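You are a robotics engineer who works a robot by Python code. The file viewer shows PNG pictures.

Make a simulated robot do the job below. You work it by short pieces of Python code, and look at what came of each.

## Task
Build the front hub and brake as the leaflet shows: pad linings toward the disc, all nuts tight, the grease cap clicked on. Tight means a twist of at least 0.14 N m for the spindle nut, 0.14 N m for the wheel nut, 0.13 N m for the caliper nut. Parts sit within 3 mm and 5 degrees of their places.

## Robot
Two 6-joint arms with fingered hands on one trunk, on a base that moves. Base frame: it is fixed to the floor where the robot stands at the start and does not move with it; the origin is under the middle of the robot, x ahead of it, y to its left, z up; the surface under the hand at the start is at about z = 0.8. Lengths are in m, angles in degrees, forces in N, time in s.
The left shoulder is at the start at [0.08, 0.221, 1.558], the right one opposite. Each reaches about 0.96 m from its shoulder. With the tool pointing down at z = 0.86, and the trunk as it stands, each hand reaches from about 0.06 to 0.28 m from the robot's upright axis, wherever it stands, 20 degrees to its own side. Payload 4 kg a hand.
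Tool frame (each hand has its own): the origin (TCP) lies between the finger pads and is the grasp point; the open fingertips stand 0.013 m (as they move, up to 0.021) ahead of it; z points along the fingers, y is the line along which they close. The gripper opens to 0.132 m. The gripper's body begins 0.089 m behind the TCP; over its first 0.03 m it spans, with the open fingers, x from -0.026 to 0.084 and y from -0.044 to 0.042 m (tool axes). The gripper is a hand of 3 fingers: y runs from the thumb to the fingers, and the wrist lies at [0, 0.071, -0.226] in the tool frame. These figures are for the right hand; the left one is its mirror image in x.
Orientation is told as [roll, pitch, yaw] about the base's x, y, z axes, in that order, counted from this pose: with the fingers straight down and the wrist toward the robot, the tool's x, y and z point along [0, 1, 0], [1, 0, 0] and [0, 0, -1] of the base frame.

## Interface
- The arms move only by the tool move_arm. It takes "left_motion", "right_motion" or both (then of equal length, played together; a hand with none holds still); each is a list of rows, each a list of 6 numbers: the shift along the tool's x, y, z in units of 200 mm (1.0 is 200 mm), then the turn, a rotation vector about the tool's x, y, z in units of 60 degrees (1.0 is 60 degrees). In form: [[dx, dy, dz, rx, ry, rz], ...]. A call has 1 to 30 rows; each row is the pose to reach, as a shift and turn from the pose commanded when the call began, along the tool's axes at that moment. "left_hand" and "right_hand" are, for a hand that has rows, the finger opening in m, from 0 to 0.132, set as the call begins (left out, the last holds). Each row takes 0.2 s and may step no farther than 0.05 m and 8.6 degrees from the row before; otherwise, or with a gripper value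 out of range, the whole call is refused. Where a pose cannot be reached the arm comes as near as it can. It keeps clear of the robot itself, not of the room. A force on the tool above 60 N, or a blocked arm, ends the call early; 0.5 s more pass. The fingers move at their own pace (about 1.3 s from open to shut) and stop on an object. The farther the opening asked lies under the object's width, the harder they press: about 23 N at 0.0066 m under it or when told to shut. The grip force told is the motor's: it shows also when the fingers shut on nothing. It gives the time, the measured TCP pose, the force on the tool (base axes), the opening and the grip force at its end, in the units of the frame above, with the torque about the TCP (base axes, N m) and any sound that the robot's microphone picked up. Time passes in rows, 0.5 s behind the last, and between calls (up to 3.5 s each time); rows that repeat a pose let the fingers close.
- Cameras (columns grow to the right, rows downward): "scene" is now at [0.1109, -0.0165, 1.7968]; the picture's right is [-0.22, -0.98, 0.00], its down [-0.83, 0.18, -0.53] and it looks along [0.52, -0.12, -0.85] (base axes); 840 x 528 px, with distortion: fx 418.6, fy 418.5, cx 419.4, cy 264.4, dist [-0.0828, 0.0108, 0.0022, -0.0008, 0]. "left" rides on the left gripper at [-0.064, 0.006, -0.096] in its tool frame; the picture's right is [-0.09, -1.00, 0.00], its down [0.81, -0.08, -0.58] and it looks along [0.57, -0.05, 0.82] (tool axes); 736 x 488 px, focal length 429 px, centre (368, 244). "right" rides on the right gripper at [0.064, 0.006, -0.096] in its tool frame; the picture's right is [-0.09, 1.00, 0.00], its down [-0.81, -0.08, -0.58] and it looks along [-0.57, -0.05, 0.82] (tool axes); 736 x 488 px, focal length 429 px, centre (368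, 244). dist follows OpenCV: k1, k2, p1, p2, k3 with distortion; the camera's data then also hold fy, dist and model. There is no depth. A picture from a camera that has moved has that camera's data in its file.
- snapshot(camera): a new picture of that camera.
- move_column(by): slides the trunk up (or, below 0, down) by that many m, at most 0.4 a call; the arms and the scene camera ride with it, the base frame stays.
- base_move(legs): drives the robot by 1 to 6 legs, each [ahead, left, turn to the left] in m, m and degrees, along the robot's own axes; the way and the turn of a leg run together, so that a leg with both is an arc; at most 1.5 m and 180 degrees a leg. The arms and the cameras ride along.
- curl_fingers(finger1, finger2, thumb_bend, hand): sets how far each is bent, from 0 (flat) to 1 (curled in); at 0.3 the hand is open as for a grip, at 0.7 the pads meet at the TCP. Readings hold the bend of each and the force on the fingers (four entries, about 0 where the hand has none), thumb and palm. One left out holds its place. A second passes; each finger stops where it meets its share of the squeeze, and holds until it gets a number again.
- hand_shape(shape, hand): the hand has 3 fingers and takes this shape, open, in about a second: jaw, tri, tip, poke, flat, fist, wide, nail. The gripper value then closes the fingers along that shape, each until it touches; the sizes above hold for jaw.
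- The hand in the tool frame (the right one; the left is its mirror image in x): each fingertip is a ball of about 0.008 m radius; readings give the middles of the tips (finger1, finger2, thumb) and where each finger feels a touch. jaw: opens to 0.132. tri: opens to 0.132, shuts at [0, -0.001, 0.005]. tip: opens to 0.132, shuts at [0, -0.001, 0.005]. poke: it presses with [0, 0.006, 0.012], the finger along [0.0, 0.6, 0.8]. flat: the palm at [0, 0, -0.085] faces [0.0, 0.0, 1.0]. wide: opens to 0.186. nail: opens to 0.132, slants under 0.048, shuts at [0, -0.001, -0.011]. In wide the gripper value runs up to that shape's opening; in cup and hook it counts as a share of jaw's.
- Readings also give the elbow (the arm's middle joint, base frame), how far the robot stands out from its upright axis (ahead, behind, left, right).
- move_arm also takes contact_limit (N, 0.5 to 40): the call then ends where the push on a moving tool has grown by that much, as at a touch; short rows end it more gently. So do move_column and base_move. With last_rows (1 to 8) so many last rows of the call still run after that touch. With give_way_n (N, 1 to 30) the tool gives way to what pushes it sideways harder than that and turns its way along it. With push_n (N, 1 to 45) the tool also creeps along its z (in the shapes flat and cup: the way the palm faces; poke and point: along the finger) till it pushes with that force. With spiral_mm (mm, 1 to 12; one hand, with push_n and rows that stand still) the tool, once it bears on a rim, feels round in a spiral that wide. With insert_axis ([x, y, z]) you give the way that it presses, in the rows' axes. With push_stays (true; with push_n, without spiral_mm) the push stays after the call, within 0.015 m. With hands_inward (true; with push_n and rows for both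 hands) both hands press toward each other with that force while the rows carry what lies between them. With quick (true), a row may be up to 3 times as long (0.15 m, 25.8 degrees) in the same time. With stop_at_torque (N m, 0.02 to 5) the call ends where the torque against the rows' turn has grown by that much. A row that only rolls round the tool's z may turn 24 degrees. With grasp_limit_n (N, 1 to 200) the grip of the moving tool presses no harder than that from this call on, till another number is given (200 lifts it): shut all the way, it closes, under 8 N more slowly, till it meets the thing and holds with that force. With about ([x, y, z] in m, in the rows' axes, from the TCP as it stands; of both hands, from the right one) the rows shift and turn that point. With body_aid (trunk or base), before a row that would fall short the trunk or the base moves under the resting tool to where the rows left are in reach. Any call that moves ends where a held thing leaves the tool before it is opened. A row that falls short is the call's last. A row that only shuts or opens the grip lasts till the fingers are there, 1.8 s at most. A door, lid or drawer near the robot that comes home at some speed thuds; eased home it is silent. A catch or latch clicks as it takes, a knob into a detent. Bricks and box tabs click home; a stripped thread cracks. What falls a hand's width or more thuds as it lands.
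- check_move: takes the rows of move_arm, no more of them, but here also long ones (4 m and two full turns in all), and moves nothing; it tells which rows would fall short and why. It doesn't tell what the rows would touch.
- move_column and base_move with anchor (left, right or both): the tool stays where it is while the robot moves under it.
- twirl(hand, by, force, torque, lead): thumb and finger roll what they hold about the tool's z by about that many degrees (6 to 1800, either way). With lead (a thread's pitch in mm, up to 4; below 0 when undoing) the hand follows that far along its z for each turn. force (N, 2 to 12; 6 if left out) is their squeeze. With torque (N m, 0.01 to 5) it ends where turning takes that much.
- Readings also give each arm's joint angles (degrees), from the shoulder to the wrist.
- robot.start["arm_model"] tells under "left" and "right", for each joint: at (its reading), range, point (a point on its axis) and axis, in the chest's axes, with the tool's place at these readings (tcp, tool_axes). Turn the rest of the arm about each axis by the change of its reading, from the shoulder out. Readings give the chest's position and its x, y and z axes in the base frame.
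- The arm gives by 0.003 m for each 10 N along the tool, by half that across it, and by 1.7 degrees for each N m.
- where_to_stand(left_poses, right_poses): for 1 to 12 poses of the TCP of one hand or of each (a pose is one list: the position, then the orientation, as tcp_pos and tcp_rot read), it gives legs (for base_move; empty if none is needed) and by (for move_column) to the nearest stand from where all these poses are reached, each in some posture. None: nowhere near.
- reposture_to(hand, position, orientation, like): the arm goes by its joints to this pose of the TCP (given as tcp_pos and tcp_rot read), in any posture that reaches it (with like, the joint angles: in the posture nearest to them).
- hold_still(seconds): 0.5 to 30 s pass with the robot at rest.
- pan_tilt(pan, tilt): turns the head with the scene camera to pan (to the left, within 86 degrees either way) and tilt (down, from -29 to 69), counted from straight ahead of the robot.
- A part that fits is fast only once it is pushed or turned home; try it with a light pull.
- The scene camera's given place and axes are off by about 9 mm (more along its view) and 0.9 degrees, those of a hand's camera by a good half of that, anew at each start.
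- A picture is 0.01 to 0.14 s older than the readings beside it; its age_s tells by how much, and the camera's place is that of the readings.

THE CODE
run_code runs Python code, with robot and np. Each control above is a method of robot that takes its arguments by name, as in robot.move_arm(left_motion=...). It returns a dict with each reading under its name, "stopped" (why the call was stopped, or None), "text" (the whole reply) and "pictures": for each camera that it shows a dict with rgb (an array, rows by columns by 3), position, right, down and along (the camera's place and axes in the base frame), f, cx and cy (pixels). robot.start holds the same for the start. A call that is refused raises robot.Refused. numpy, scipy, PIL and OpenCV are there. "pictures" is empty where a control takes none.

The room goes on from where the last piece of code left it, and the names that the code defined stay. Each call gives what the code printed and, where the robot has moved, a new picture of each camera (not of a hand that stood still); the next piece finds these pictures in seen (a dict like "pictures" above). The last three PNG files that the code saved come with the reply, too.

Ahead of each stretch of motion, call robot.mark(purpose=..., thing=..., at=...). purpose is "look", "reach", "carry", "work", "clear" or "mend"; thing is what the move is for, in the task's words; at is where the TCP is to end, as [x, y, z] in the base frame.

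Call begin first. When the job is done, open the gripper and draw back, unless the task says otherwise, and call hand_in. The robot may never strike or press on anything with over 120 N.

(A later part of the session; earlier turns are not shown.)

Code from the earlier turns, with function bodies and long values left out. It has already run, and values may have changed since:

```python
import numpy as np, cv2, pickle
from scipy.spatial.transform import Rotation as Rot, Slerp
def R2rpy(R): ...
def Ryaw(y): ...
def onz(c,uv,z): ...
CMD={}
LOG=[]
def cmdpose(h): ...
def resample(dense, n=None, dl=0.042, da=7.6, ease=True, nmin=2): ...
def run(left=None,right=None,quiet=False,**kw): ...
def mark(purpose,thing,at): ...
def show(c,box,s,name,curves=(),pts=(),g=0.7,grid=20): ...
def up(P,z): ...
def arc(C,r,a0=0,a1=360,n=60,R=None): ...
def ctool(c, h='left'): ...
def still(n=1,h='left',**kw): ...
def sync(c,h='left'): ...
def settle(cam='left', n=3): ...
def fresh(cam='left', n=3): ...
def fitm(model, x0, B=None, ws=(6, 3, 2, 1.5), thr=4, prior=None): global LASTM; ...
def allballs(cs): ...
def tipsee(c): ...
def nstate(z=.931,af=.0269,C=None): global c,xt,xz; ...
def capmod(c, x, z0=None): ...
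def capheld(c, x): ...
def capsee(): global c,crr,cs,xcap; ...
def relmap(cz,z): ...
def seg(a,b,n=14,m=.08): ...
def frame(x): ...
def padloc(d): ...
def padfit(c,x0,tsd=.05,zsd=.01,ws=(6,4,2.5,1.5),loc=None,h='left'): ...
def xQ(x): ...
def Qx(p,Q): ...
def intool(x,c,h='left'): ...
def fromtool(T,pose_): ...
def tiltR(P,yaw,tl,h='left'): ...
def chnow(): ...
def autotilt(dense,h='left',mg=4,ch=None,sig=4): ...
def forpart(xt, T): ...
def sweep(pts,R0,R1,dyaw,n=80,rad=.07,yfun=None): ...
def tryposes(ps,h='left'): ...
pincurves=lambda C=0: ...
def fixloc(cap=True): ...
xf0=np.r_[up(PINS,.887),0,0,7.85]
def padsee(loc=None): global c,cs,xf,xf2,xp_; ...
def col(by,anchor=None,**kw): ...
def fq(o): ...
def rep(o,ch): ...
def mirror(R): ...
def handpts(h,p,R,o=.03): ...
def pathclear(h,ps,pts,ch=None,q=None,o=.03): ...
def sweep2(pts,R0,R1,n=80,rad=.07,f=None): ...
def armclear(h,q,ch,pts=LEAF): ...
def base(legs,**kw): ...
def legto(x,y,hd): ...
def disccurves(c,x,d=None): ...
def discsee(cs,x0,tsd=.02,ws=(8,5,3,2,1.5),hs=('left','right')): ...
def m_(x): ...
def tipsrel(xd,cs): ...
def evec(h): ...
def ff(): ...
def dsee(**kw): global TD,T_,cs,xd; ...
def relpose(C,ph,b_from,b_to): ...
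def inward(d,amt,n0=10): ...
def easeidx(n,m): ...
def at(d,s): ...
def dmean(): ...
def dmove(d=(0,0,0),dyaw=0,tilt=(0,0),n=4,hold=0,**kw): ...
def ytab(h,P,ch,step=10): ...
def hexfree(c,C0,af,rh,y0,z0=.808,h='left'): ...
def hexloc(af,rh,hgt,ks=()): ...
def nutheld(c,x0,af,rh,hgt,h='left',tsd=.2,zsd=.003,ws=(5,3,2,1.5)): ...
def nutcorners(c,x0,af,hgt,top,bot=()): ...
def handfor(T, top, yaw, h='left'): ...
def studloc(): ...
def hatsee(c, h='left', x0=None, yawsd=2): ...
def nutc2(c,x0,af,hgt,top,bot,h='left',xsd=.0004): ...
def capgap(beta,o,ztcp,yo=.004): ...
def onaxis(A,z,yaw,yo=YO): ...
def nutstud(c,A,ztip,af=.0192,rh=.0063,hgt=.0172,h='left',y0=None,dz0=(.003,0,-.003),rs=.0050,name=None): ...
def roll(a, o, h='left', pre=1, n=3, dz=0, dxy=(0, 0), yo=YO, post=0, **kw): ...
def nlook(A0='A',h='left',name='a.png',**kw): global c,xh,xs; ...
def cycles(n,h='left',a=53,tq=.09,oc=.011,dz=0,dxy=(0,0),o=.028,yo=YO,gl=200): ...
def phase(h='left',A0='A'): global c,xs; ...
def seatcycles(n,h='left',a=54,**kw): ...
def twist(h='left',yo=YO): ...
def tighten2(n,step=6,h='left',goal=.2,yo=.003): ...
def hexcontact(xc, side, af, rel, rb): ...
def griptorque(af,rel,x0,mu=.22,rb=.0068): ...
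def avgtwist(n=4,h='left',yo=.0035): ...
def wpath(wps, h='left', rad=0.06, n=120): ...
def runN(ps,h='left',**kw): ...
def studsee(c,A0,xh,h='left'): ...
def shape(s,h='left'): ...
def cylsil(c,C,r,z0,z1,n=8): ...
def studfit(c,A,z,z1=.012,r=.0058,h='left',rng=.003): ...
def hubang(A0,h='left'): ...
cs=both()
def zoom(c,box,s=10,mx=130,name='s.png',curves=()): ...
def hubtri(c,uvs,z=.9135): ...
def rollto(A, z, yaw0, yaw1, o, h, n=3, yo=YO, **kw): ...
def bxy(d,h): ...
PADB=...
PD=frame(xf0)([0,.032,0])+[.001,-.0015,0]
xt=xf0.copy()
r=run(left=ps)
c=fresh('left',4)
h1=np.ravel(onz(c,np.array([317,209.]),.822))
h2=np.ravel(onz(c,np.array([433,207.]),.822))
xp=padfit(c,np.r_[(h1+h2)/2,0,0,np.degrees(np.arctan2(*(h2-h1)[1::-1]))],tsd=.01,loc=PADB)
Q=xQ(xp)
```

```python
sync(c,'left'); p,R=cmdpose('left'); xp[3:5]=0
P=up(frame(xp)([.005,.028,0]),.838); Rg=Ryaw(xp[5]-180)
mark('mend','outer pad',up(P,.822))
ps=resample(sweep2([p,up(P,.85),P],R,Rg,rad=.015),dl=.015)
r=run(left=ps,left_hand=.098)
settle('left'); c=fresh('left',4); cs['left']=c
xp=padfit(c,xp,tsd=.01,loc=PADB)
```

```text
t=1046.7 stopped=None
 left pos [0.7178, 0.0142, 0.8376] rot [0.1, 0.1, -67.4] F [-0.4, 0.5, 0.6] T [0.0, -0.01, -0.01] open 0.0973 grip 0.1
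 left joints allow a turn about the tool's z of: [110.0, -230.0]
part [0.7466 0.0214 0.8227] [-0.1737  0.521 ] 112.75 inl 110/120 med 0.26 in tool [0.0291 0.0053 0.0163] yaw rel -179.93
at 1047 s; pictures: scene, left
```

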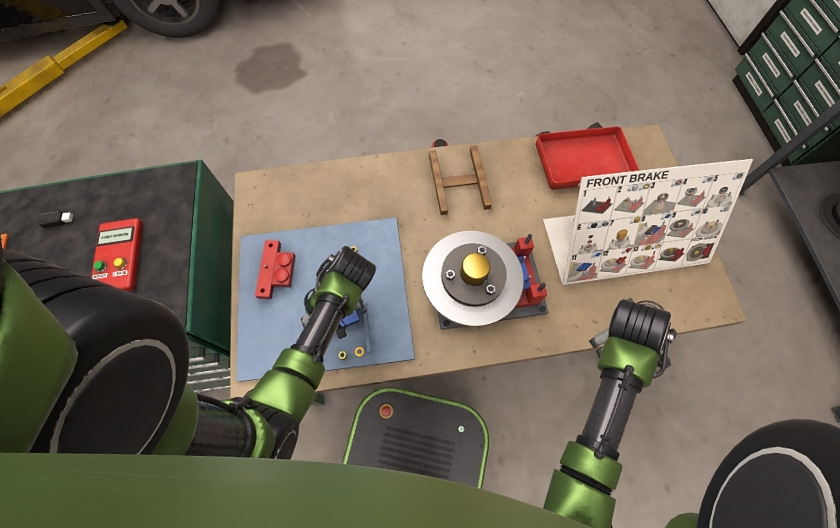

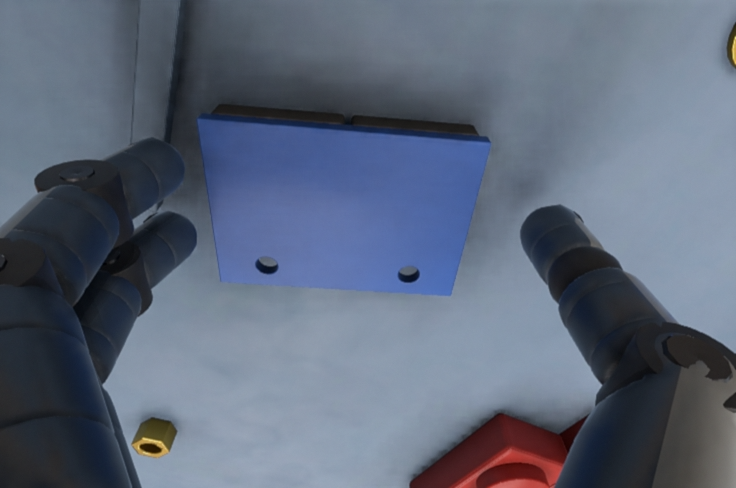

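```python
sync(c,'left'); p,R=cmdpose('left')
ps=[(p+R@np.array(d),R) for d in[(.0005,0,.005),(.001,-.0005,.0095),(.001,-.003,.0115),(.001,-.006,.013),(.001,-.009,.0145),(.001,-.011,.0155),(.001,-.011,.0158)]]
r=run(left=ps); print(r.get('left_touch'))
r=still(3,push_n=3); print(r.get('left_touch'))
settle('left'); c=fresh('left',4); cs['left']=c
x0=xp.copy(); x0[:3]+=R@np.array([0,-.008,0]); xp=padfit(c,x0,tsd=.01,loc=PADB)
```

```text
t=1049.0 stopped=None
 left pos [0.7169, 0.0252, 0.8219] rot [0.1, 0.1, -67.4] F [0.7, -1.8, -0.1] T [-0.03, 0.04, 0.0] open 0.0974 grip 0.1
 left_touch: [[-0.012, 0.053, 0.0068], -, -]
 left joints allow a turn about the tool's z of: [100.0, -210.0]
[[-0.012, 0.053, 0.0068], None, None]
t=1050.0 stopped=None
 left pos [0.7162, 0.0272, 0.8212] rot [0.0, -0.2, -67.3] F [-0.5, -0.2, 5.0] T [-0.21, -0.13, 0.01] open 0.0973 grip 0.0
 left_mean force: [-0.12, -0.5, 2.34]
 left_touch: [[-0.0117, 0.0594, 0.0132], [0.0107, 0.0616, 0.0127], -]
 right_mean force: [-0.22, -0.06, -0.17]
 left joints allow a turn about the tool's z of: [100.0, -210.0]
[[-0.0117, 0.0594, 0.0132], [0.0107, 0.0616, 0.0127], None]
part [0.7418 0.0276 0.8231] [-0.2087  0.9537] 113.17 inl 103/111 med 0.22 in tool [ 0.0249  0.008  -0.0013] yaw rel -179.52
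at 1050 s; pictures: scene, left
```

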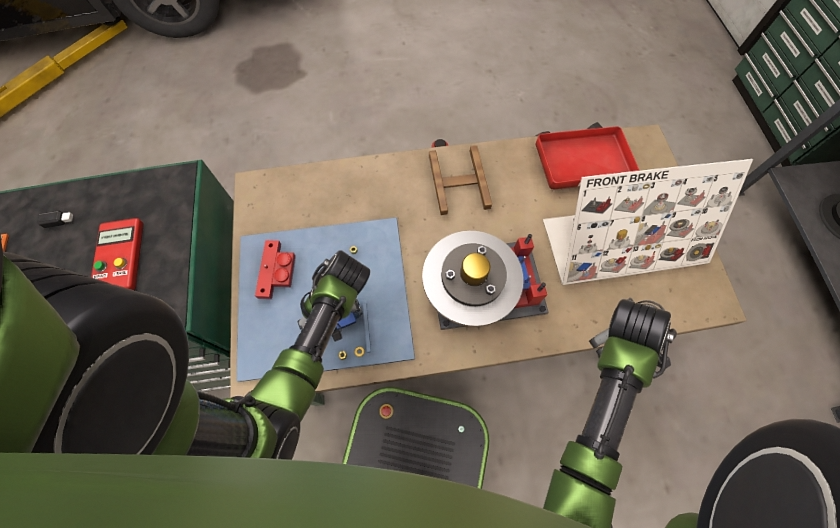

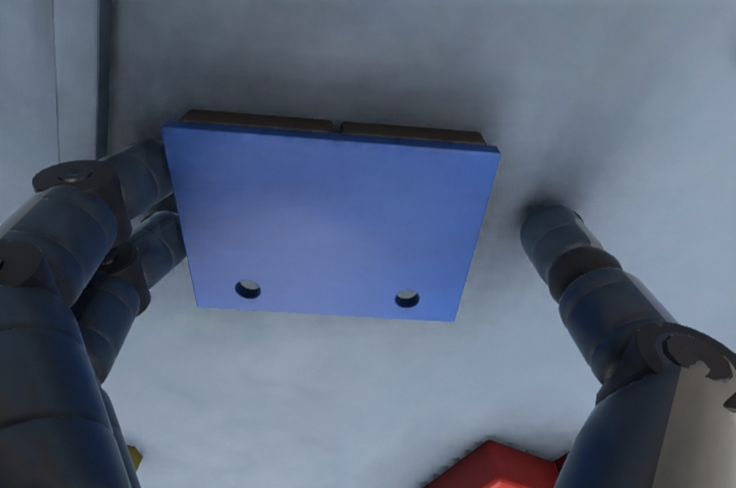

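```python
CMD['left']=None
r=run(left=[cmdpose('left')]*4,left_hand=0,grasp_limit_n=13,push_n=3); print(r.get('left_touch'),r['left_fingertips'])
settle('left'); c=fresh('left',3)
x0=xp.copy(); x0[:3]+=R@np.array([0,-.007,0]); xp=padfit(c,x0,tsd=.03,loc=PADB); Tp=intool(xp,c)
```

```text
t=1051.9 stopped=None
 left pos [0.716, 0.0273, 0.8217] rot [0.0, -0.1, -67.3] F [0.7, 0.3, 5.2] T [-0.1, -0.01, 0.01] open 0.0812 grip 12.9
 left_mean force: [0.34, 0.46, 3.56]
 left_touch: [[-0.0119, 0.0554, 0.0082], [0.0109, 0.0521, 0.0047], [0.0001, -0.0331, -0.0001]]
 right_mean force: [-0.12, 0.06, -0.09]
 left joints allow a turn about the tool's z of: [100.0, -210.0]
[[-0.0119, 0.0554, 0.0082], [0.0109, 0.0521, 0.0047], [0.0001, -0.0331, -0.0001]] [[-0.0124, 0.0571, 0.0052], [0.0116, 0.0562, 0.0049], [0.0002, -0.0396, 0.0]]
part [0.7387 0.034  0.8236] [-0.6996  0.7834] 113.33 inl 43/46 med 0.15 in tool [ 0.0247  0.0012 -0.0012] yaw rel -179.36
at 1052 s; pictures: scene, left
```

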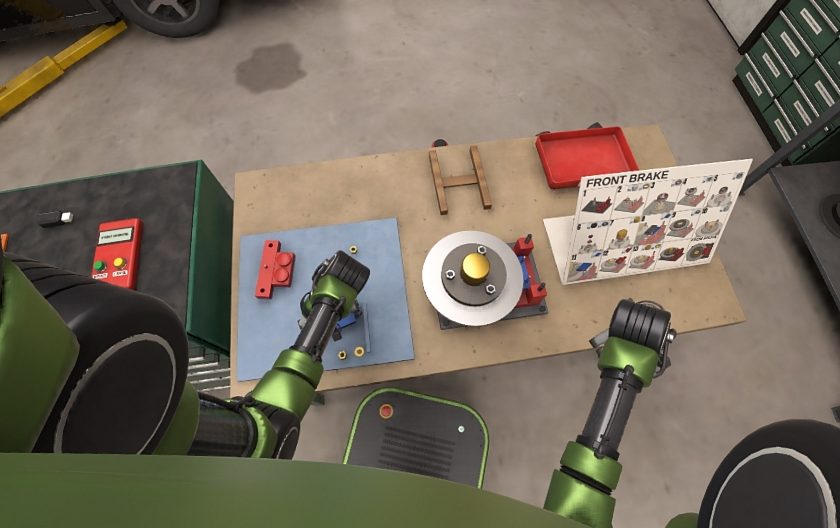

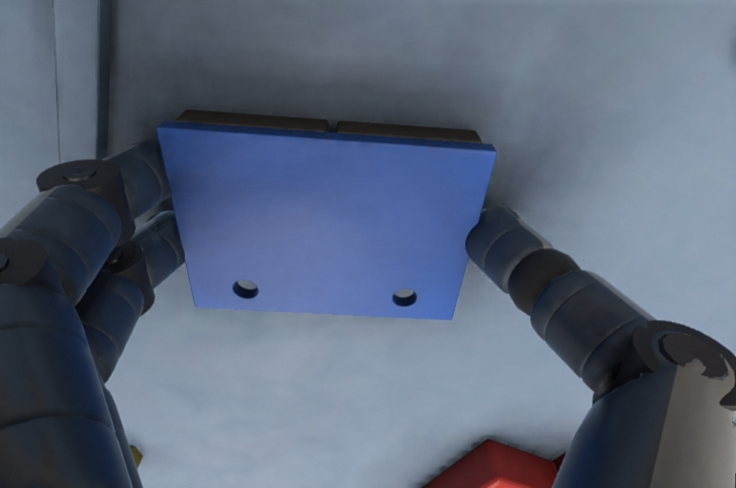

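```python
CMD['left']=None; p,R=cmdpose('left')
r=run(left=[(p+R@np.array(d),R) for d in[(0,0,0),(0,.002,-.003),(0,.005,-.009),(0,.006,-.013)]],left_hand=.098)
r=shape('tip','left')
settle('left'); c=fresh('left',3)
x0=xp.copy(); x0[:3]+=R@np.array([0,.008,0]); x0[3:5]=0; xp=padfit(c,x0,tsd=.01,loc=PADB)
```

```text
t=1054.4 stopped=None
 left pos [0.7197, 0.0213, 0.8335] rot [-0.1, -0.1, -67.3] F [-1.2, 0.2, -0.2] T [0.0, -0.02, 0.0] open 0.0987 grip 0.1
 left joints allow a turn about the tool's z of: [100.0, -230.0]
part [0.7428 0.0283 0.8221] [-0.2472  0.4909] 113.26 inl 103/120 med 0.22 in tool [0.0245 0.0026 0.0117] yaw rel -179.43
at 1055 s; pictures: scene, left
```

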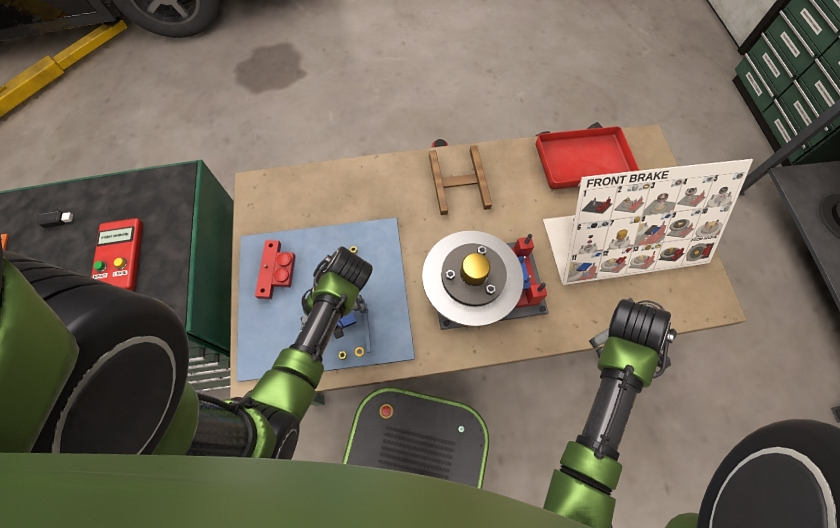

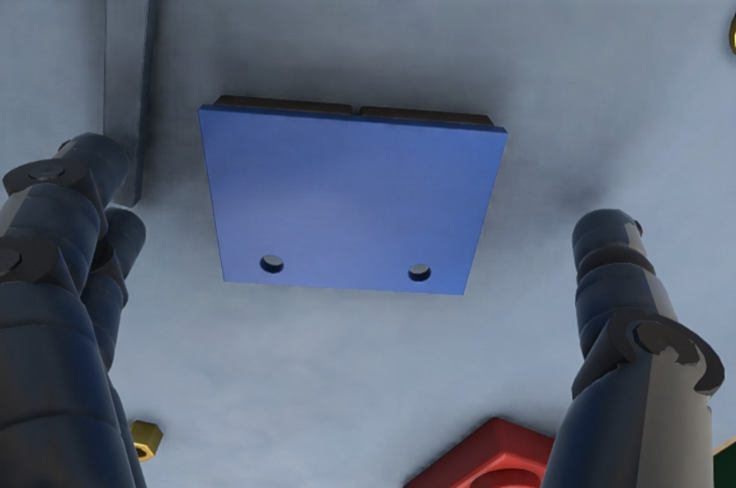

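```python
sync(c,'left'); p,R=cmdpose('left'); Rg=Ryaw(xp[5]-180)
ps=[(p+R@np.array(d),Rg) for d in[(-.0007,.0008,0),(-.0015,.0016,.001),(-.0015,.0016,.004),(-.0015,.0016,.008),(-.0015,.0016,.0112)]]
r=run(left=ps,left_hand=.094); print(r.get('left_touch'))
r=still(2,push_n=3); print(r.get('left_touch'))
CMD['left']=None
r=run(left=[cmdpose('left')]*4,left_hand=0,grasp_limit_n=13,push_n=3); print(r.get('left_touch'),r['left_fingertips'])
settle('left'); c=fresh('left',3); x0=xp.copy(); xp=padfit(c,x0,tsd=.03,loc=PADB); Tp=intool(xp,c)
```

```text
t=1056.9 stopped=None
 left pos [0.7173, 0.0184, 0.8237] rot [0.2, 0.4, -66.8] F [0.5, 0.6, 0.6] T [-0.01, -0.02, 0.01] open 0.0933 grip 0.1
 left joints allow a turn about the tool's z of: [100.0, -230.0]
None
t=1057.8 stopped=None
 left pos [0.7176, 0.0191, 0.8213] rot [0.2, 0.1, -66.9] F [-0.7, 0.3, 4.1] T [-0.2, -0.07, -0.03] open 0.0937 grip 0.0
 left_mean force: [-0.21, 0.08, 1.57]
 left_touch: [-, [0.0098, 0.058, 0.0144], -]
 right_mean force: [0.04, -0.08, 0.08]
 left joints allow a turn about the tool's z of: [100.0, -230.0]
[None, [0.0098, 0.058, 0.0144], None]
t=1059.3 stopped=None
 left pos [0.7178, 0.0184, 0.8212] rot [0.3, -0.1, -66.8] F [0.0, 1.0, 2.2] T [-0.22, -0.06, -0.02] open 0.0782 grip 12.9
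 left_mean force: [0.28, -0.55, 3.13]
 left_touch: [[-0.0117, 0.0469, 0.0072], [0.0111, 0.0448, 0.0067], [-0.0002, -0.0406, 0.0032]]
 right_mean force: [-0.29, -0.16, 0.05]
 left joints allow a turn about the tool's z of: [100.0, -230.0]
[[-0.0117, 0.0469, 0.0072], [0.0111, 0.0448, 0.0067], [-0.0002, -0.0406, 0.0032]] [[-0.0122, 0.0493, 0.0052], [0.012, 0.0482, 0.0049], [0.0007, -0.047, 0.0035]]
part [0.7434 0.0279 0.8233] [-0.4962  0.4586] 113.39 inl 99/109 med 0.24 in tool [ 0.0261  0.0011 -0.0004] yaw rel -179.78
at 1059 s; pictures: scene, left
```

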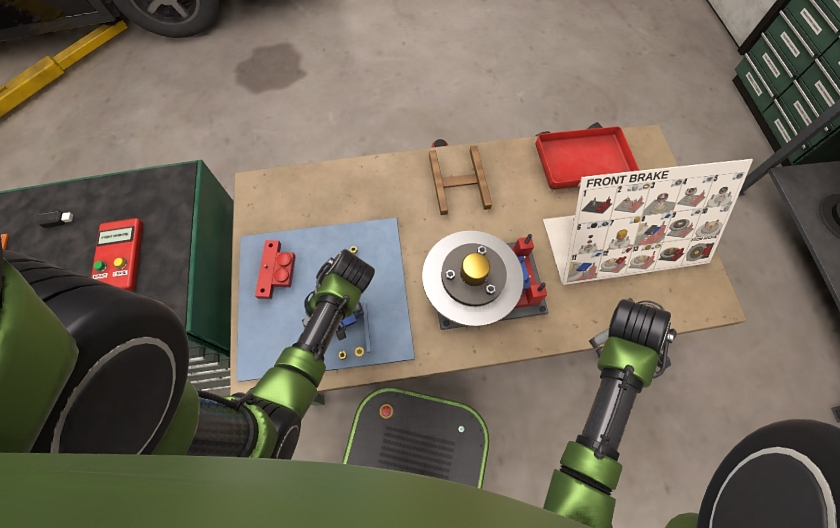

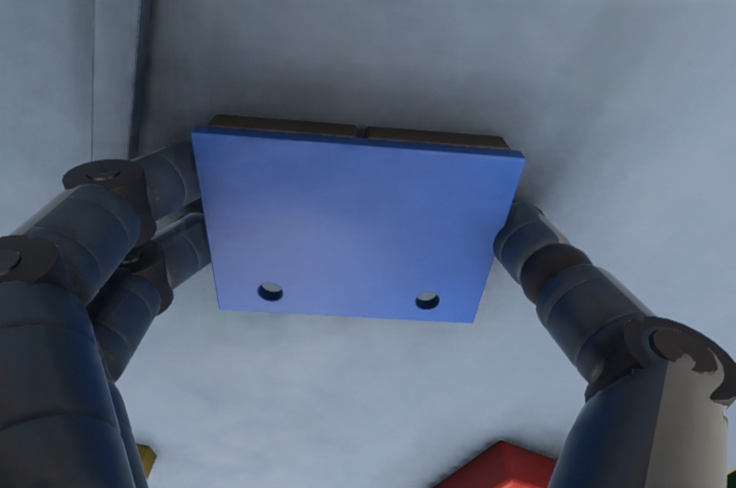

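```python
CMD['left']=None; p,R=cmdpose('left')
Qr=Rot.from_euler('x',-1.3,degrees=True).as_matrix(); piv=np.array([0,.048,.005]); p1=p+R@piv-R@Qr@piv+R@np.array([0,0,.0006]); R1=R@Qr
mark('carry','outer pad',up(PD,.888))
r=run(left=[(p1,R1)]*2+[(p1+np.array([0,0,d]),R1) for d in(.003,.008,.014,.020,.022)]); print(r.get('left_touch'),r['left_fingertips'])
settle('left'); c=fresh('left',4); cs['left']=c; xp=padfit(c,fromtool(Tp,ctool(c,'left')),tsd=.05,loc=PADB); Tp=intool(xp,c)
def padsides(T): print('top at thumb side z %.4f, finger side z %.4f, holes x %.4f'%((T[0]+T[1]@[.042,.026,0])[2],(T[0]+T[1]@[-.042,.026,0])[2],T[0][0]), 'ends', np.round((T[0]+T[1]@[0,.05,0])[2],4), np.round(T[0][2],4))
padsides(Tp)
```

```text
t=1061.1 stopped=None
 left pos [0.7183, 0.0188, 0.8401] rot [0.2, -1.0, -66.7] F [0.1, 0.0, -0.9] T [0.0, 0.02, 0.01] open 0.0782 grip 12.9
 left_touch: [[-0.0119, 0.0429, 0.004], [0.0116, 0.0429, 0.0031], [-0.0005, -0.041, 0.004]]
 left joints allow a turn about the tool's z of: [100.0, -200.0]
[[-0.0119, 0.0429, 0.004], [0.0116, 0.0429, 0.0031], [-0.0005, -0.041, 0.004]] [[-0.0122, 0.0493, 0.0052], [0.0118, 0.0494, 0.0054], [0.0007, -0.047, 0.0035]]
part [0.7421 0.0263 0.8411] [-1.4239 -0.1677] 113.37 inl 100/109 med 0.23 in tool [ 0.026   0.0014 -0.0008] yaw rel -179.90
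top at thumb side z -0.0008, finger side z -0.0013, holes x 0.0260 ends -0.0012 -0.0008
at 1061 s; pictures: scene, left
```

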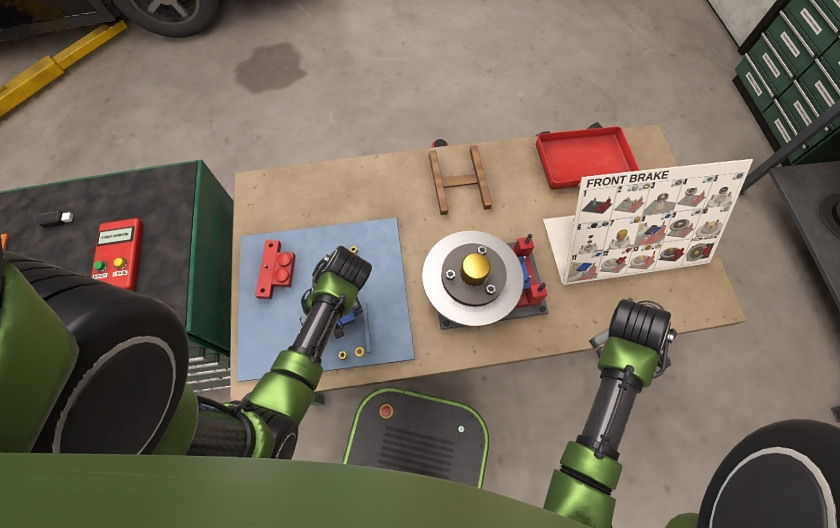

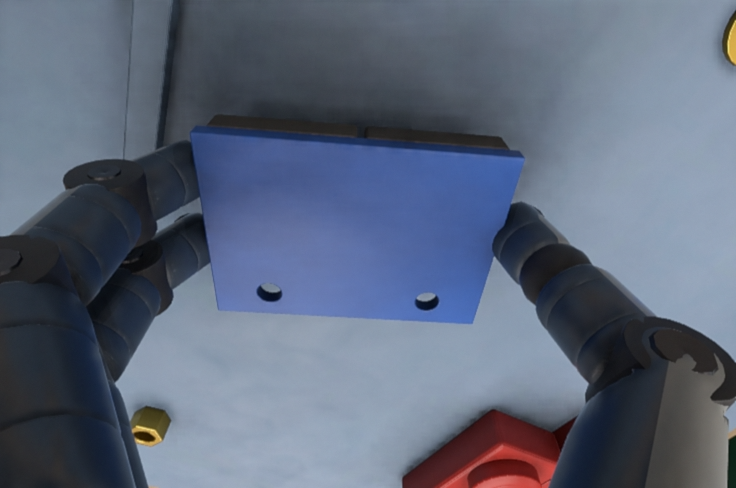

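```python
sync(c,'left'); p,R=cmdpose('left')
dn=wpath([(p,-66.7),([.728,-.03,.852],-92),([.742,-.085,.868],-118)],rad=.03); ps=resample(dn,dl=.03,da=7)
print(tryposes(ps,'left'))
r=run(left=ps); print(r.get('left_touch'),r['left_fingertips'])
settle('left'); c=fresh('left',4); cs['left']=c; xp=padfit(c,fromtool(Tp,ctool(c,'left')),tsd=.05,loc=PADB); Tp=intool(xp,c); padsides(Tp)
```

```text
9 {'err': np.float64(0.0), 'margin': np.float64(15.4), 'jump': np.float64(3.7), 'elbow': 85, 'q': array([-25., -11.,   0.,  89., -39., -88., -74.])} every row is in reach left fingertips at the last pose, as now bent (base frame): [[0.708, -0.121, 0.864], [0.729, -0.132, 0.864], [0.764, -0.042, 0.865]]
True
t=1063.4 stopped=None
 left pos [0.7442, -0.0835, 0.8686] rot [-0.1, 0.3, -118.1] F [-0.3, -0.6, -1.7] T [0.04, 0.01, -0.01] open 0.0782 grip 13.8
 left_touch: [[-0.0122, 0.0433, 0.0032], [0.0111, 0.043, 0.003], [0.0003, -0.0403, 0.0047]]
 left joints allow a turn about the tool's z of: [80.0, -60.0]
[[-0.0122, 0.0433, 0.0032], [0.0111, 0.043, 0.003], [0.0003, -0.0403, 0.0047]] [[-0.0122, 0.0493, 0.0052], [0.0116, 0.0485, 0.0046], [0.0007, -0.047, 0.0035]]
part [ 0.7648 -0.0958  0.8712] [0.0784 0.6602] 62.12 inl 95/109 med 0.31 in tool [ 0.026   0.0014 -0.001 ] yaw rel -179.89
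top at thumb side z -0.0009, finger side z -0.0015, holes x 0.0260 ends -0.0014 -0.001
at 1063 s; pictures: scene, left
```

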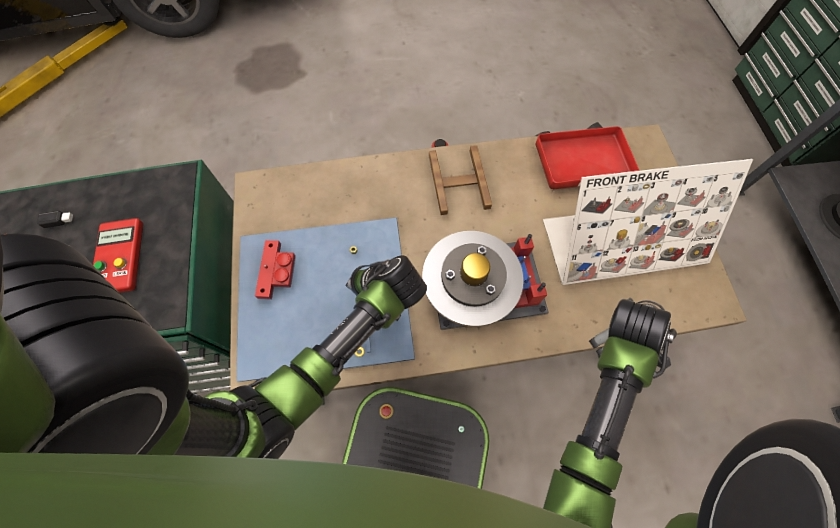

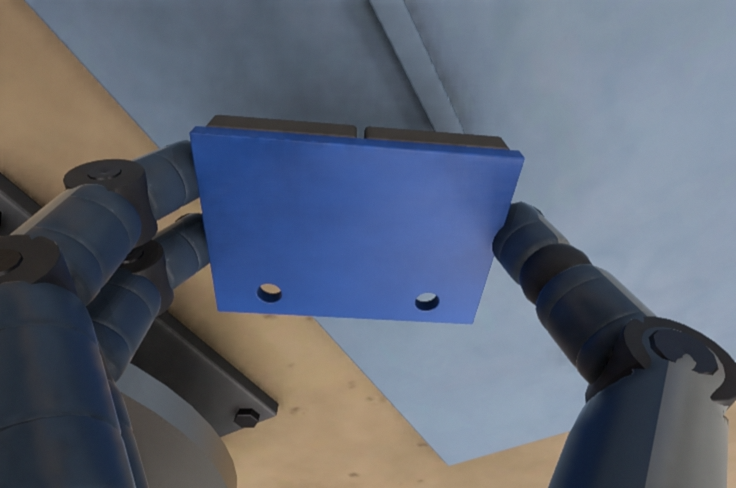

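```python
xq=xp.copy(); xq[3:5]=0; Tp=intool(xq,c); sync(c,'left'); p,R=cmdpose('left')
Ph,Rh=forpart(xt,Tp); yh=R2rpy(Rh)[2]
dn=wpath([(p,-118),([.755,-.13,.925],-128),([.79,-.235,.982],-150),(up(Ph,.978)+[-.002,.01,0],yh),(Ph,yh)],rad=.05)
ps=resample(dn,dl=.032); ps[-1]=(Ph,Rh); print(tryposes(ps,'left')); print(np.round([q[0] for q in ps],3).tolist())
r=run(left=ps); print(r.get('left_touch'))
settle('left'); c=fresh('left',4); cs['left']=c; xp=padfit(c,fromtool(Tp,ctool(c,'left')),tsd=.03,loc=PADB); padsides(intool(xp,c))
```

```text
15 {'err': np.float64(0.0), 'margin': np.float64(23.2), 'jump': np.float64(9.6), 'elbow': 44, 'q': array([-46.,  29.,   0.,  44., -42., -63., -97.])} every row is in reach left fingertips at the last pose, as now bent (base frame): [[0.769, -0.408, 0.903], [0.773, -0.432, 0.903], [0.866, -0.407, 0.904]]
True
[[0.745, -0.093, 0.883], [0.751, -0.114, 0.905], [0.757, -0.136, 0.925], [0.765, -0.161, 0.941], [0.774, -0.187, 0.956], [0.782, -0.213, 0.969], [0.79, -0.241, 0.978], [0.796, -0.271, 0.981], [0.801, -0.302, 0.98], [0.806, -0.332, 0.98], [0.811, -0.362, 0.978], [0.816, -0.391, 0.97], [0.819, -0.406, 0.944], [0.82, -0.411, 0.92], [0.82, -0.413, 0.908]]
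t=1067.6 stopped=None
 left pos [0.8206, -0.414, 0.9081] rot [0.1, 0.5, -172.1] F [-0.4, -0.6, -1.2] T [-0.04, -0.04, 0.01] open 0.0767 grip 13.1
 left_touch: [[-0.0128, 0.0429, 0.0027], [0.0106, 0.0433, 0.0026], [-0.0001, -0.0399, 0.0032]]
 left joints allow a turn about the tool's z of: [50.0, -30.0]
[[-0.0128, 0.0429, 0.0027], [0.0106, 0.0433, 0.0026], [-0.0001, -0.0399, 0.0032]]
part [ 0.8221 -0.44    0.9114] [-2.4276  1.6356] 7.54 inl 94/106 med 0.25 in tool [ 0.0254  0.0018 -0.0036] yaw rel 179.66
top at thumb side z -0.0008, finger side z -0.0044, holes x 0.0254 ends -0.0017 -0.0036
at 1068 s; pictures: scene, left
```

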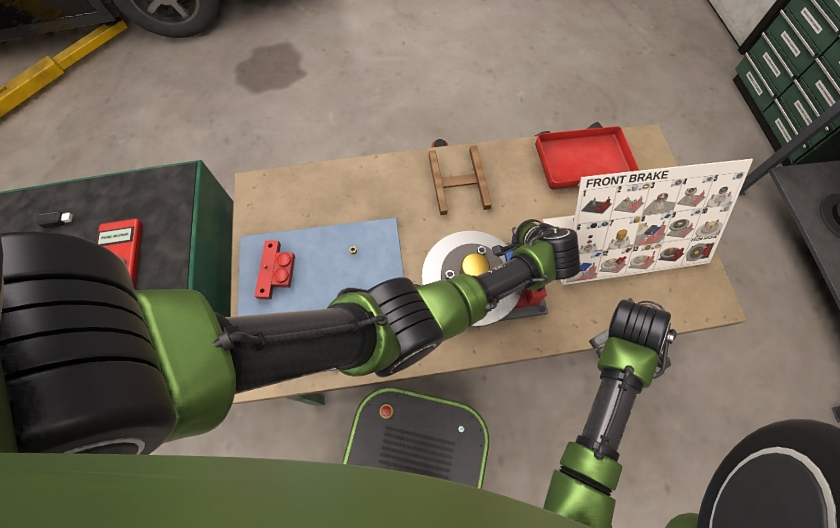

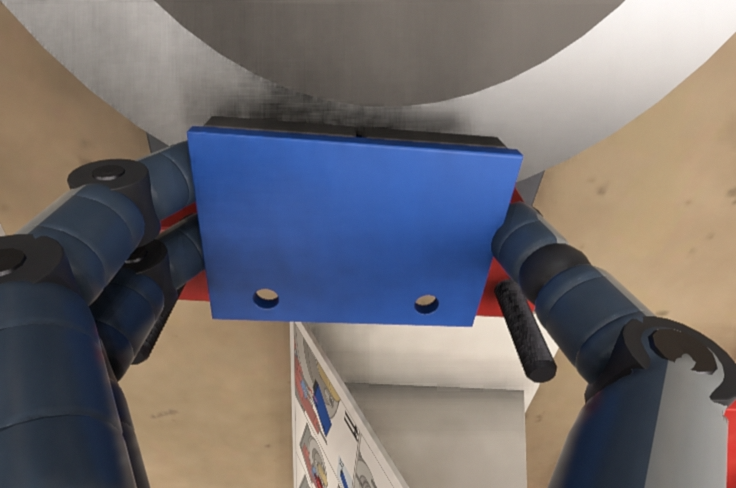

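```python
FX=[arc([.0608,-.0121,.0405],.005,n=24),seg([.052,-.0282,0],[.0754,-.0282,0],8),seg([-.05,-.0282,0],[-.0754,-.0282,0],8),arc([0,.1308,.005],.076,-140,-40,40),arc([0,.1308,-.015],.1204,-175,-125,16),arc([0,.1308,-.015],.1204,-55,-5,16)]
x0=xf0.copy(); x0[:2]+=[.001,-.0015]
show(c,(0,0,736,488),1.5,'a.png',[frame(x0)(P) for P in FX+[arc([-.0608,-.0121,.0405],.005,n=24)]])
cr=fresh('right',4); cs['right']=cr; zoom(cr,(350,280,560,488),4,mx=200,name='b.png')
```

```text
at 1068 s; pictures: a.png, b.png
```

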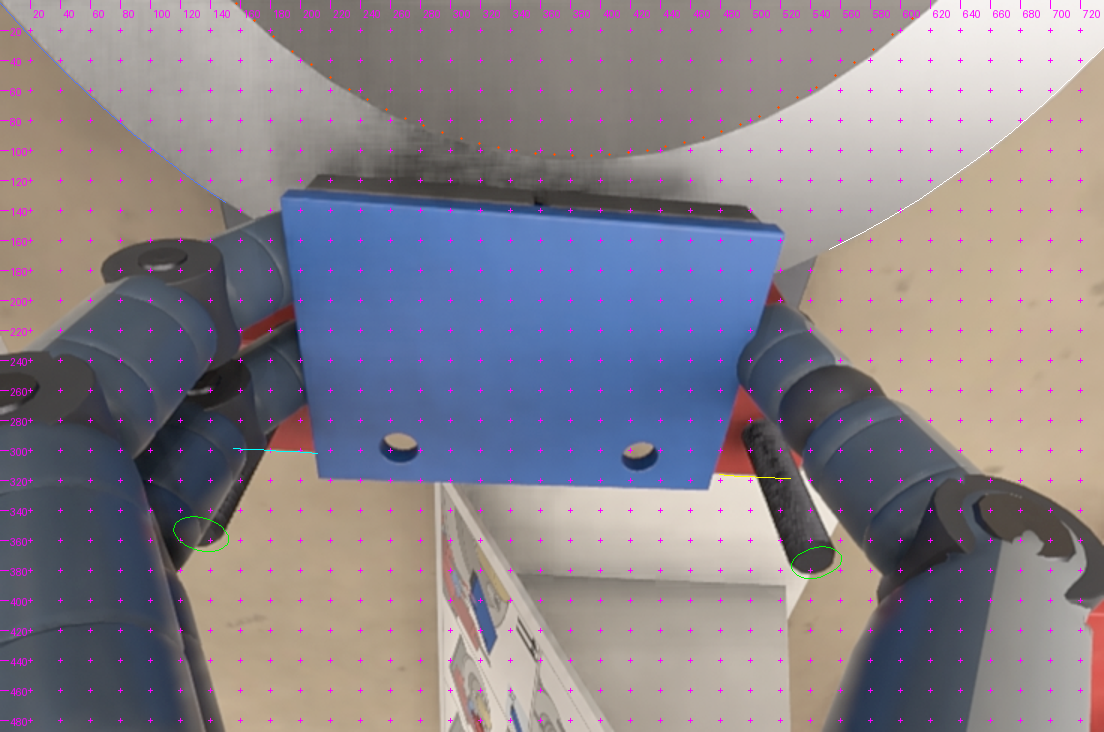

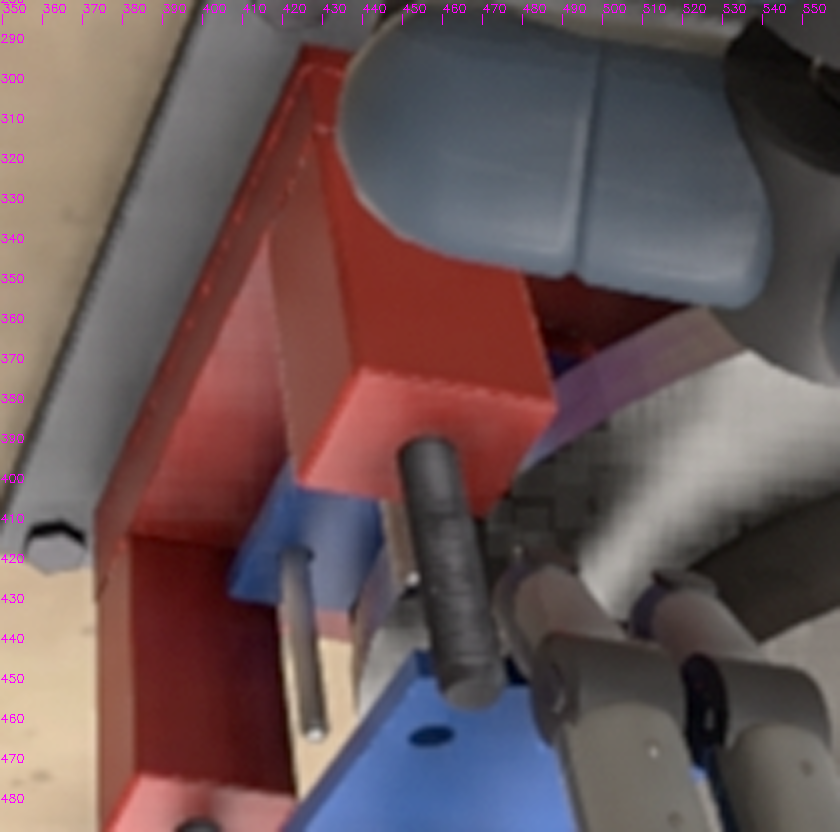

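```python
Bb=allballs({'left':c}).copy()
FX=[arc([.0608,-.0121,.0405],.0045,-170,-10,14),seg([.052,-.0282,0],[.0585,-.0282,0],5),seg([-.053,-.0282,0],[-.060,-.0282,0],5),arc([0,.1308,.005],.076,-140,-40,40),arc([0,.1308,-.015],.1204,-175,-125,16),arc([0,.1308,-.015],.1204,-55,-5,16)]
def fxmod(x):
    o=[(c,frame(x)(P)) for P in FX]
    o+=[(c,P) for P in cylsil(c,np.r_[frame(x)([.0608,-.0121,0])[:2],0],.0047,x[2]+.006,x[2]+.036)]
    return o
xf,q=fitm(fxmod,x0,Bb,ws=(5,3,2,1.5),prior=[.005,.005,.002,.003,.003,1]); print(xf,q)
Qf=xQ(xf); print('pad origin in fixture',Qf.T@(xp[:3]-xf[:3]),'heading',xp[5]-xf[5])
# right camera
for nm,uv in(('far pin',(428.5,464)),('near pin',(452,425))): print(nm,np.round(Qf.T@(np.ravel(onz(cr,np.array(uv),.887))-xf[:3]),4))
print('near hole',np.round(Qf.T@(np.ravel(onz(cr,np.array((457,464.3)),frame(xp)([-.025,0,0])[2]))-xf[:3]),4),Qf.T@(frame(xp)([-.025,0,0])-xf[:3]))
print('stud E',np.round(Qf.T@(np.ravel(onz(cr,np.array((467.5,452)),.9275))-xf[:3]),4))
show(c,(120,80,620,420),2,'a.png',[P for _,P in fxmod(xf)])
```

```text
[ 0.8227 -0.4396  0.8856  0.0058  0.0019  7.7913] inl 70/77 med 0.16
pad origin in fixture [-0.0007 -0.0001  0.0258] heading -0.2470194660099274
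far pin [0.0273 0.0037 0.0014]
near pin [-0.0246  0.0027  0.0014]
near hole [-0.0207  0.0035  0.0266] [-0.0256  0.      0.0266]
stud E [-0.0604 -0.0084  0.0419]
at 1068 s; pictures: a.png
```

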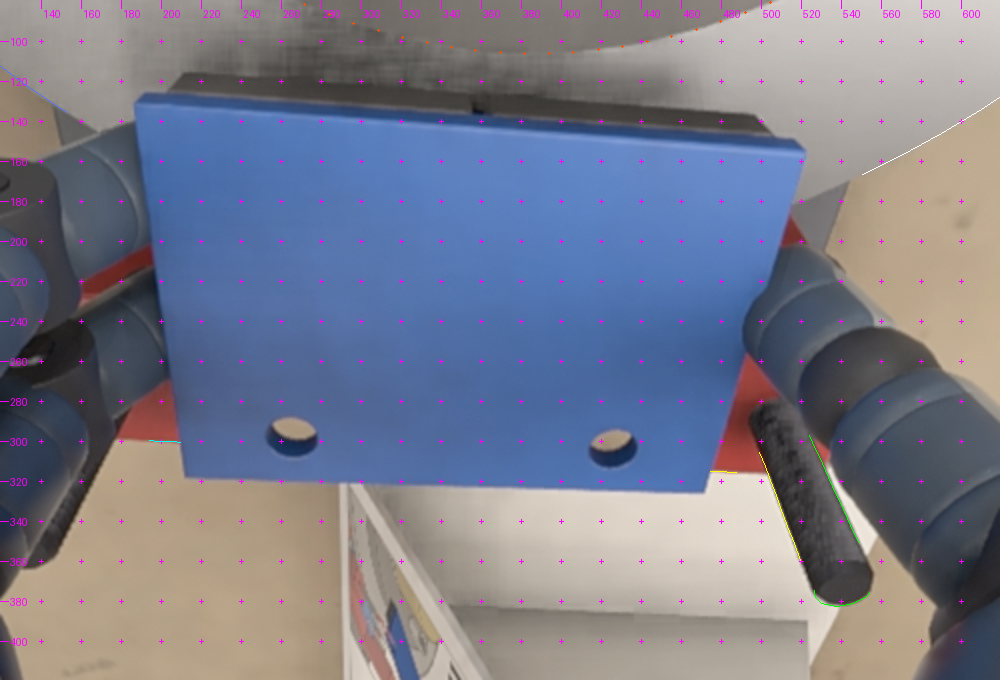

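```python
Tp=intool(xp,c); sync(c,'left'); p,R=cmdpose('left')
xt=xf.copy(); xt[2]+=.0095; xt[3:5]=np.radians([.5,.1]); P,Rg=forpart(xt,Tp); print(P,R2rpy(Rg))
E=Rot.from_matrix(R.T@Rg).as_rotvec()
r=run(left=[(p+(P-p)*s,R@Rot.from_rotvec(E*s).as_matrix()) for s in(.25,.55,.8,.95,1)])
settle('left'); c=fresh('left',4); cs['left']=c; xp=padfit(c,fromtool(Tp,ctool(c,'left')),tsd=.03,loc=PADB); Tp=intool(xp,c); padsides(Tp)
Bb=allballs({'left':c}).copy(); FX=FX[:1]+FX[3:]
xf,q=fitm(fxmod,xf,Bb,ws=(5,3,2,1.5),prior=[.005,.005,.002,.003,.003,.3]); print(xf,q)
Qf=xQ(xf); print('pad origin in fixture',Qf.T@(xp[:3]-xf[:3]),'heading',xp[5]-xf[5])
cr=fresh('right',4); zoom(cr,(390,380,500,488),8,mx=200,name='b.png')
```

```text
[ 0.8209 -0.4141  0.8928] [  -2.73      2.435  -171.9471]
t=1068.8 stopped=None
 left pos [0.819, -0.414, 0.8939] rot [-2.6, 2.4, -172.2] F [0.0, 0.1, -3.0] T [0.0, 0.0, -0.02] open 0.0767 grip 13.0
 left_touch: [[-0.0119, 0.0437, 0.0021], [0.0105, 0.0433, 0.0025], [0.0004, -0.0397, 0.004]]
 left joints allow a turn about the tool's z of: [50.0, -10.0]
part [ 0.8219 -0.4399  0.8978] [0.3988 0.3552] 7.6 inl 93/106 med 0.27 in tool [ 0.0254  0.0018 -0.0036] yaw rel 179.70
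top at thumb side z -0.0008, finger side z -0.0044, holes x 0.0254 ends -0.0017 -0.0036
[ 0.8229 -0.4402  0.8876  0.0058  0.0014  7.8633] inl 57/60 med 0.18
pad origin in fixture [-0.0009  0.0005  0.0103] heading -0.26193637559038496
at 1069 s; pictures: scene, left, b.png
```

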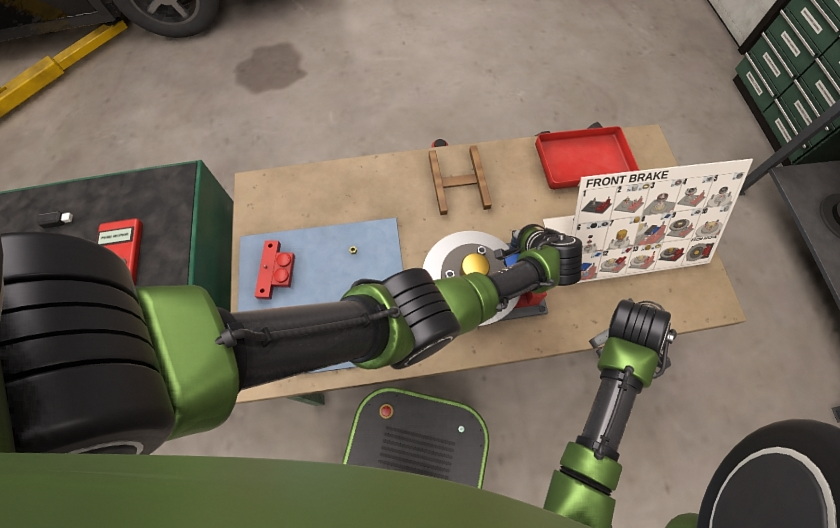

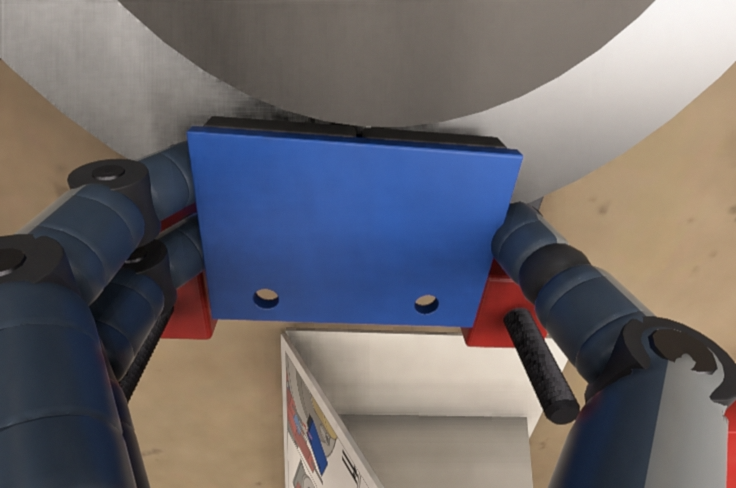

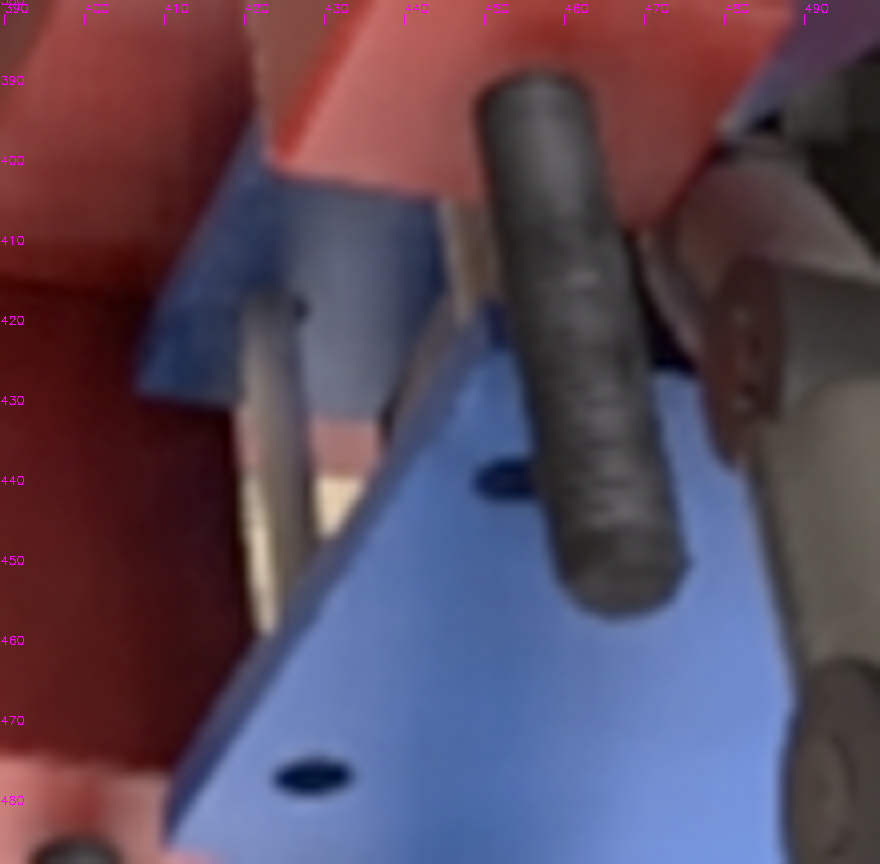

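```python
p,R=cmdpose('left'); d=Qf@np.array([.0007,0,0]); d[2]=0
mark('carry','outer pad',p+d+[0,0,-.0118])
r=run(left=[(p+d+np.array([0,0,-z]),R) for z in(.001,.003,.005,.007,.009,.011,.013,.015)],contact_limit=2.5); print(r.get('left_touch'))
settle('left'); c=fresh('left',4); cs['left']=c; xp=padfit(c,fromtool(Tp,ctool(c,'left')),tsd=.03,loc=PADB); padsides(intool(xp,c))
Bb=allballs({'left':c}).copy()
xf,q=fitm(fxmod,xf,Bb,ws=(5,3,2,1.5),prior=[.005,.005,.002,.003,.003,.3]); print(xf,q)
Qf=xQ(xf); print('pad origin in fixture',Qf.T@(xp[:3]-xf[:3]),'heading',xp[5]-xf[5])
cr=fresh('right',4); zoom(cr,(390,380,500,488),8,mx=200,name='b.png')
```

```text
t=1070.5 stopped=stopped in row 6 (left hand): the force on the tool changed by as much as was asked; the commanded pose now lies on the row's line, as far along as the tool got
 left pos [0.8203, -0.4123, 0.8872] rot [-2.6, 2.3, -172.2] F [-0.3, -0.5, -2.6] T [0.04, -0.01, 0.04] open 0.0767 grip 12.8
 left_touch: [[-0.0122, 0.043, 0.0025], [0.0095, 0.0427, 0.0035], [-0.0004, -0.0405, 0.004]]
 left joints allow a turn about the tool's z of: [60.0, -10.0]
 stopped in row 6 (left hand): the force on the tool changed by as much as was asked; the commanded pose now lies on the row's line, as far along as the tool got
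[[-0.0122, 0.043, 0.0025], [0.0095, 0.0427, 0.0035], [-0.0004, -0.0405, 0.004]]
part [ 0.8212 -0.4389  0.8897] [0.5566 0.3686] 7.5 inl 89/106 med 0.27 in tool [ 0.0254  0.0017 -0.0036] yaw rel 179.66
top at thumb side z -0.0008, finger side z -0.0045, holes x 0.0254 ends -0.0018 -0.0036
[ 0.8226 -0.4398  0.8873  0.0061  0.0012  7.1069] inl 22/32 med 0.39
pad origin in fixture [-0.0012  0.0011  0.0024] heading 0.39327698449136506
at 1070 s; pictures: scene, left, b.png
```

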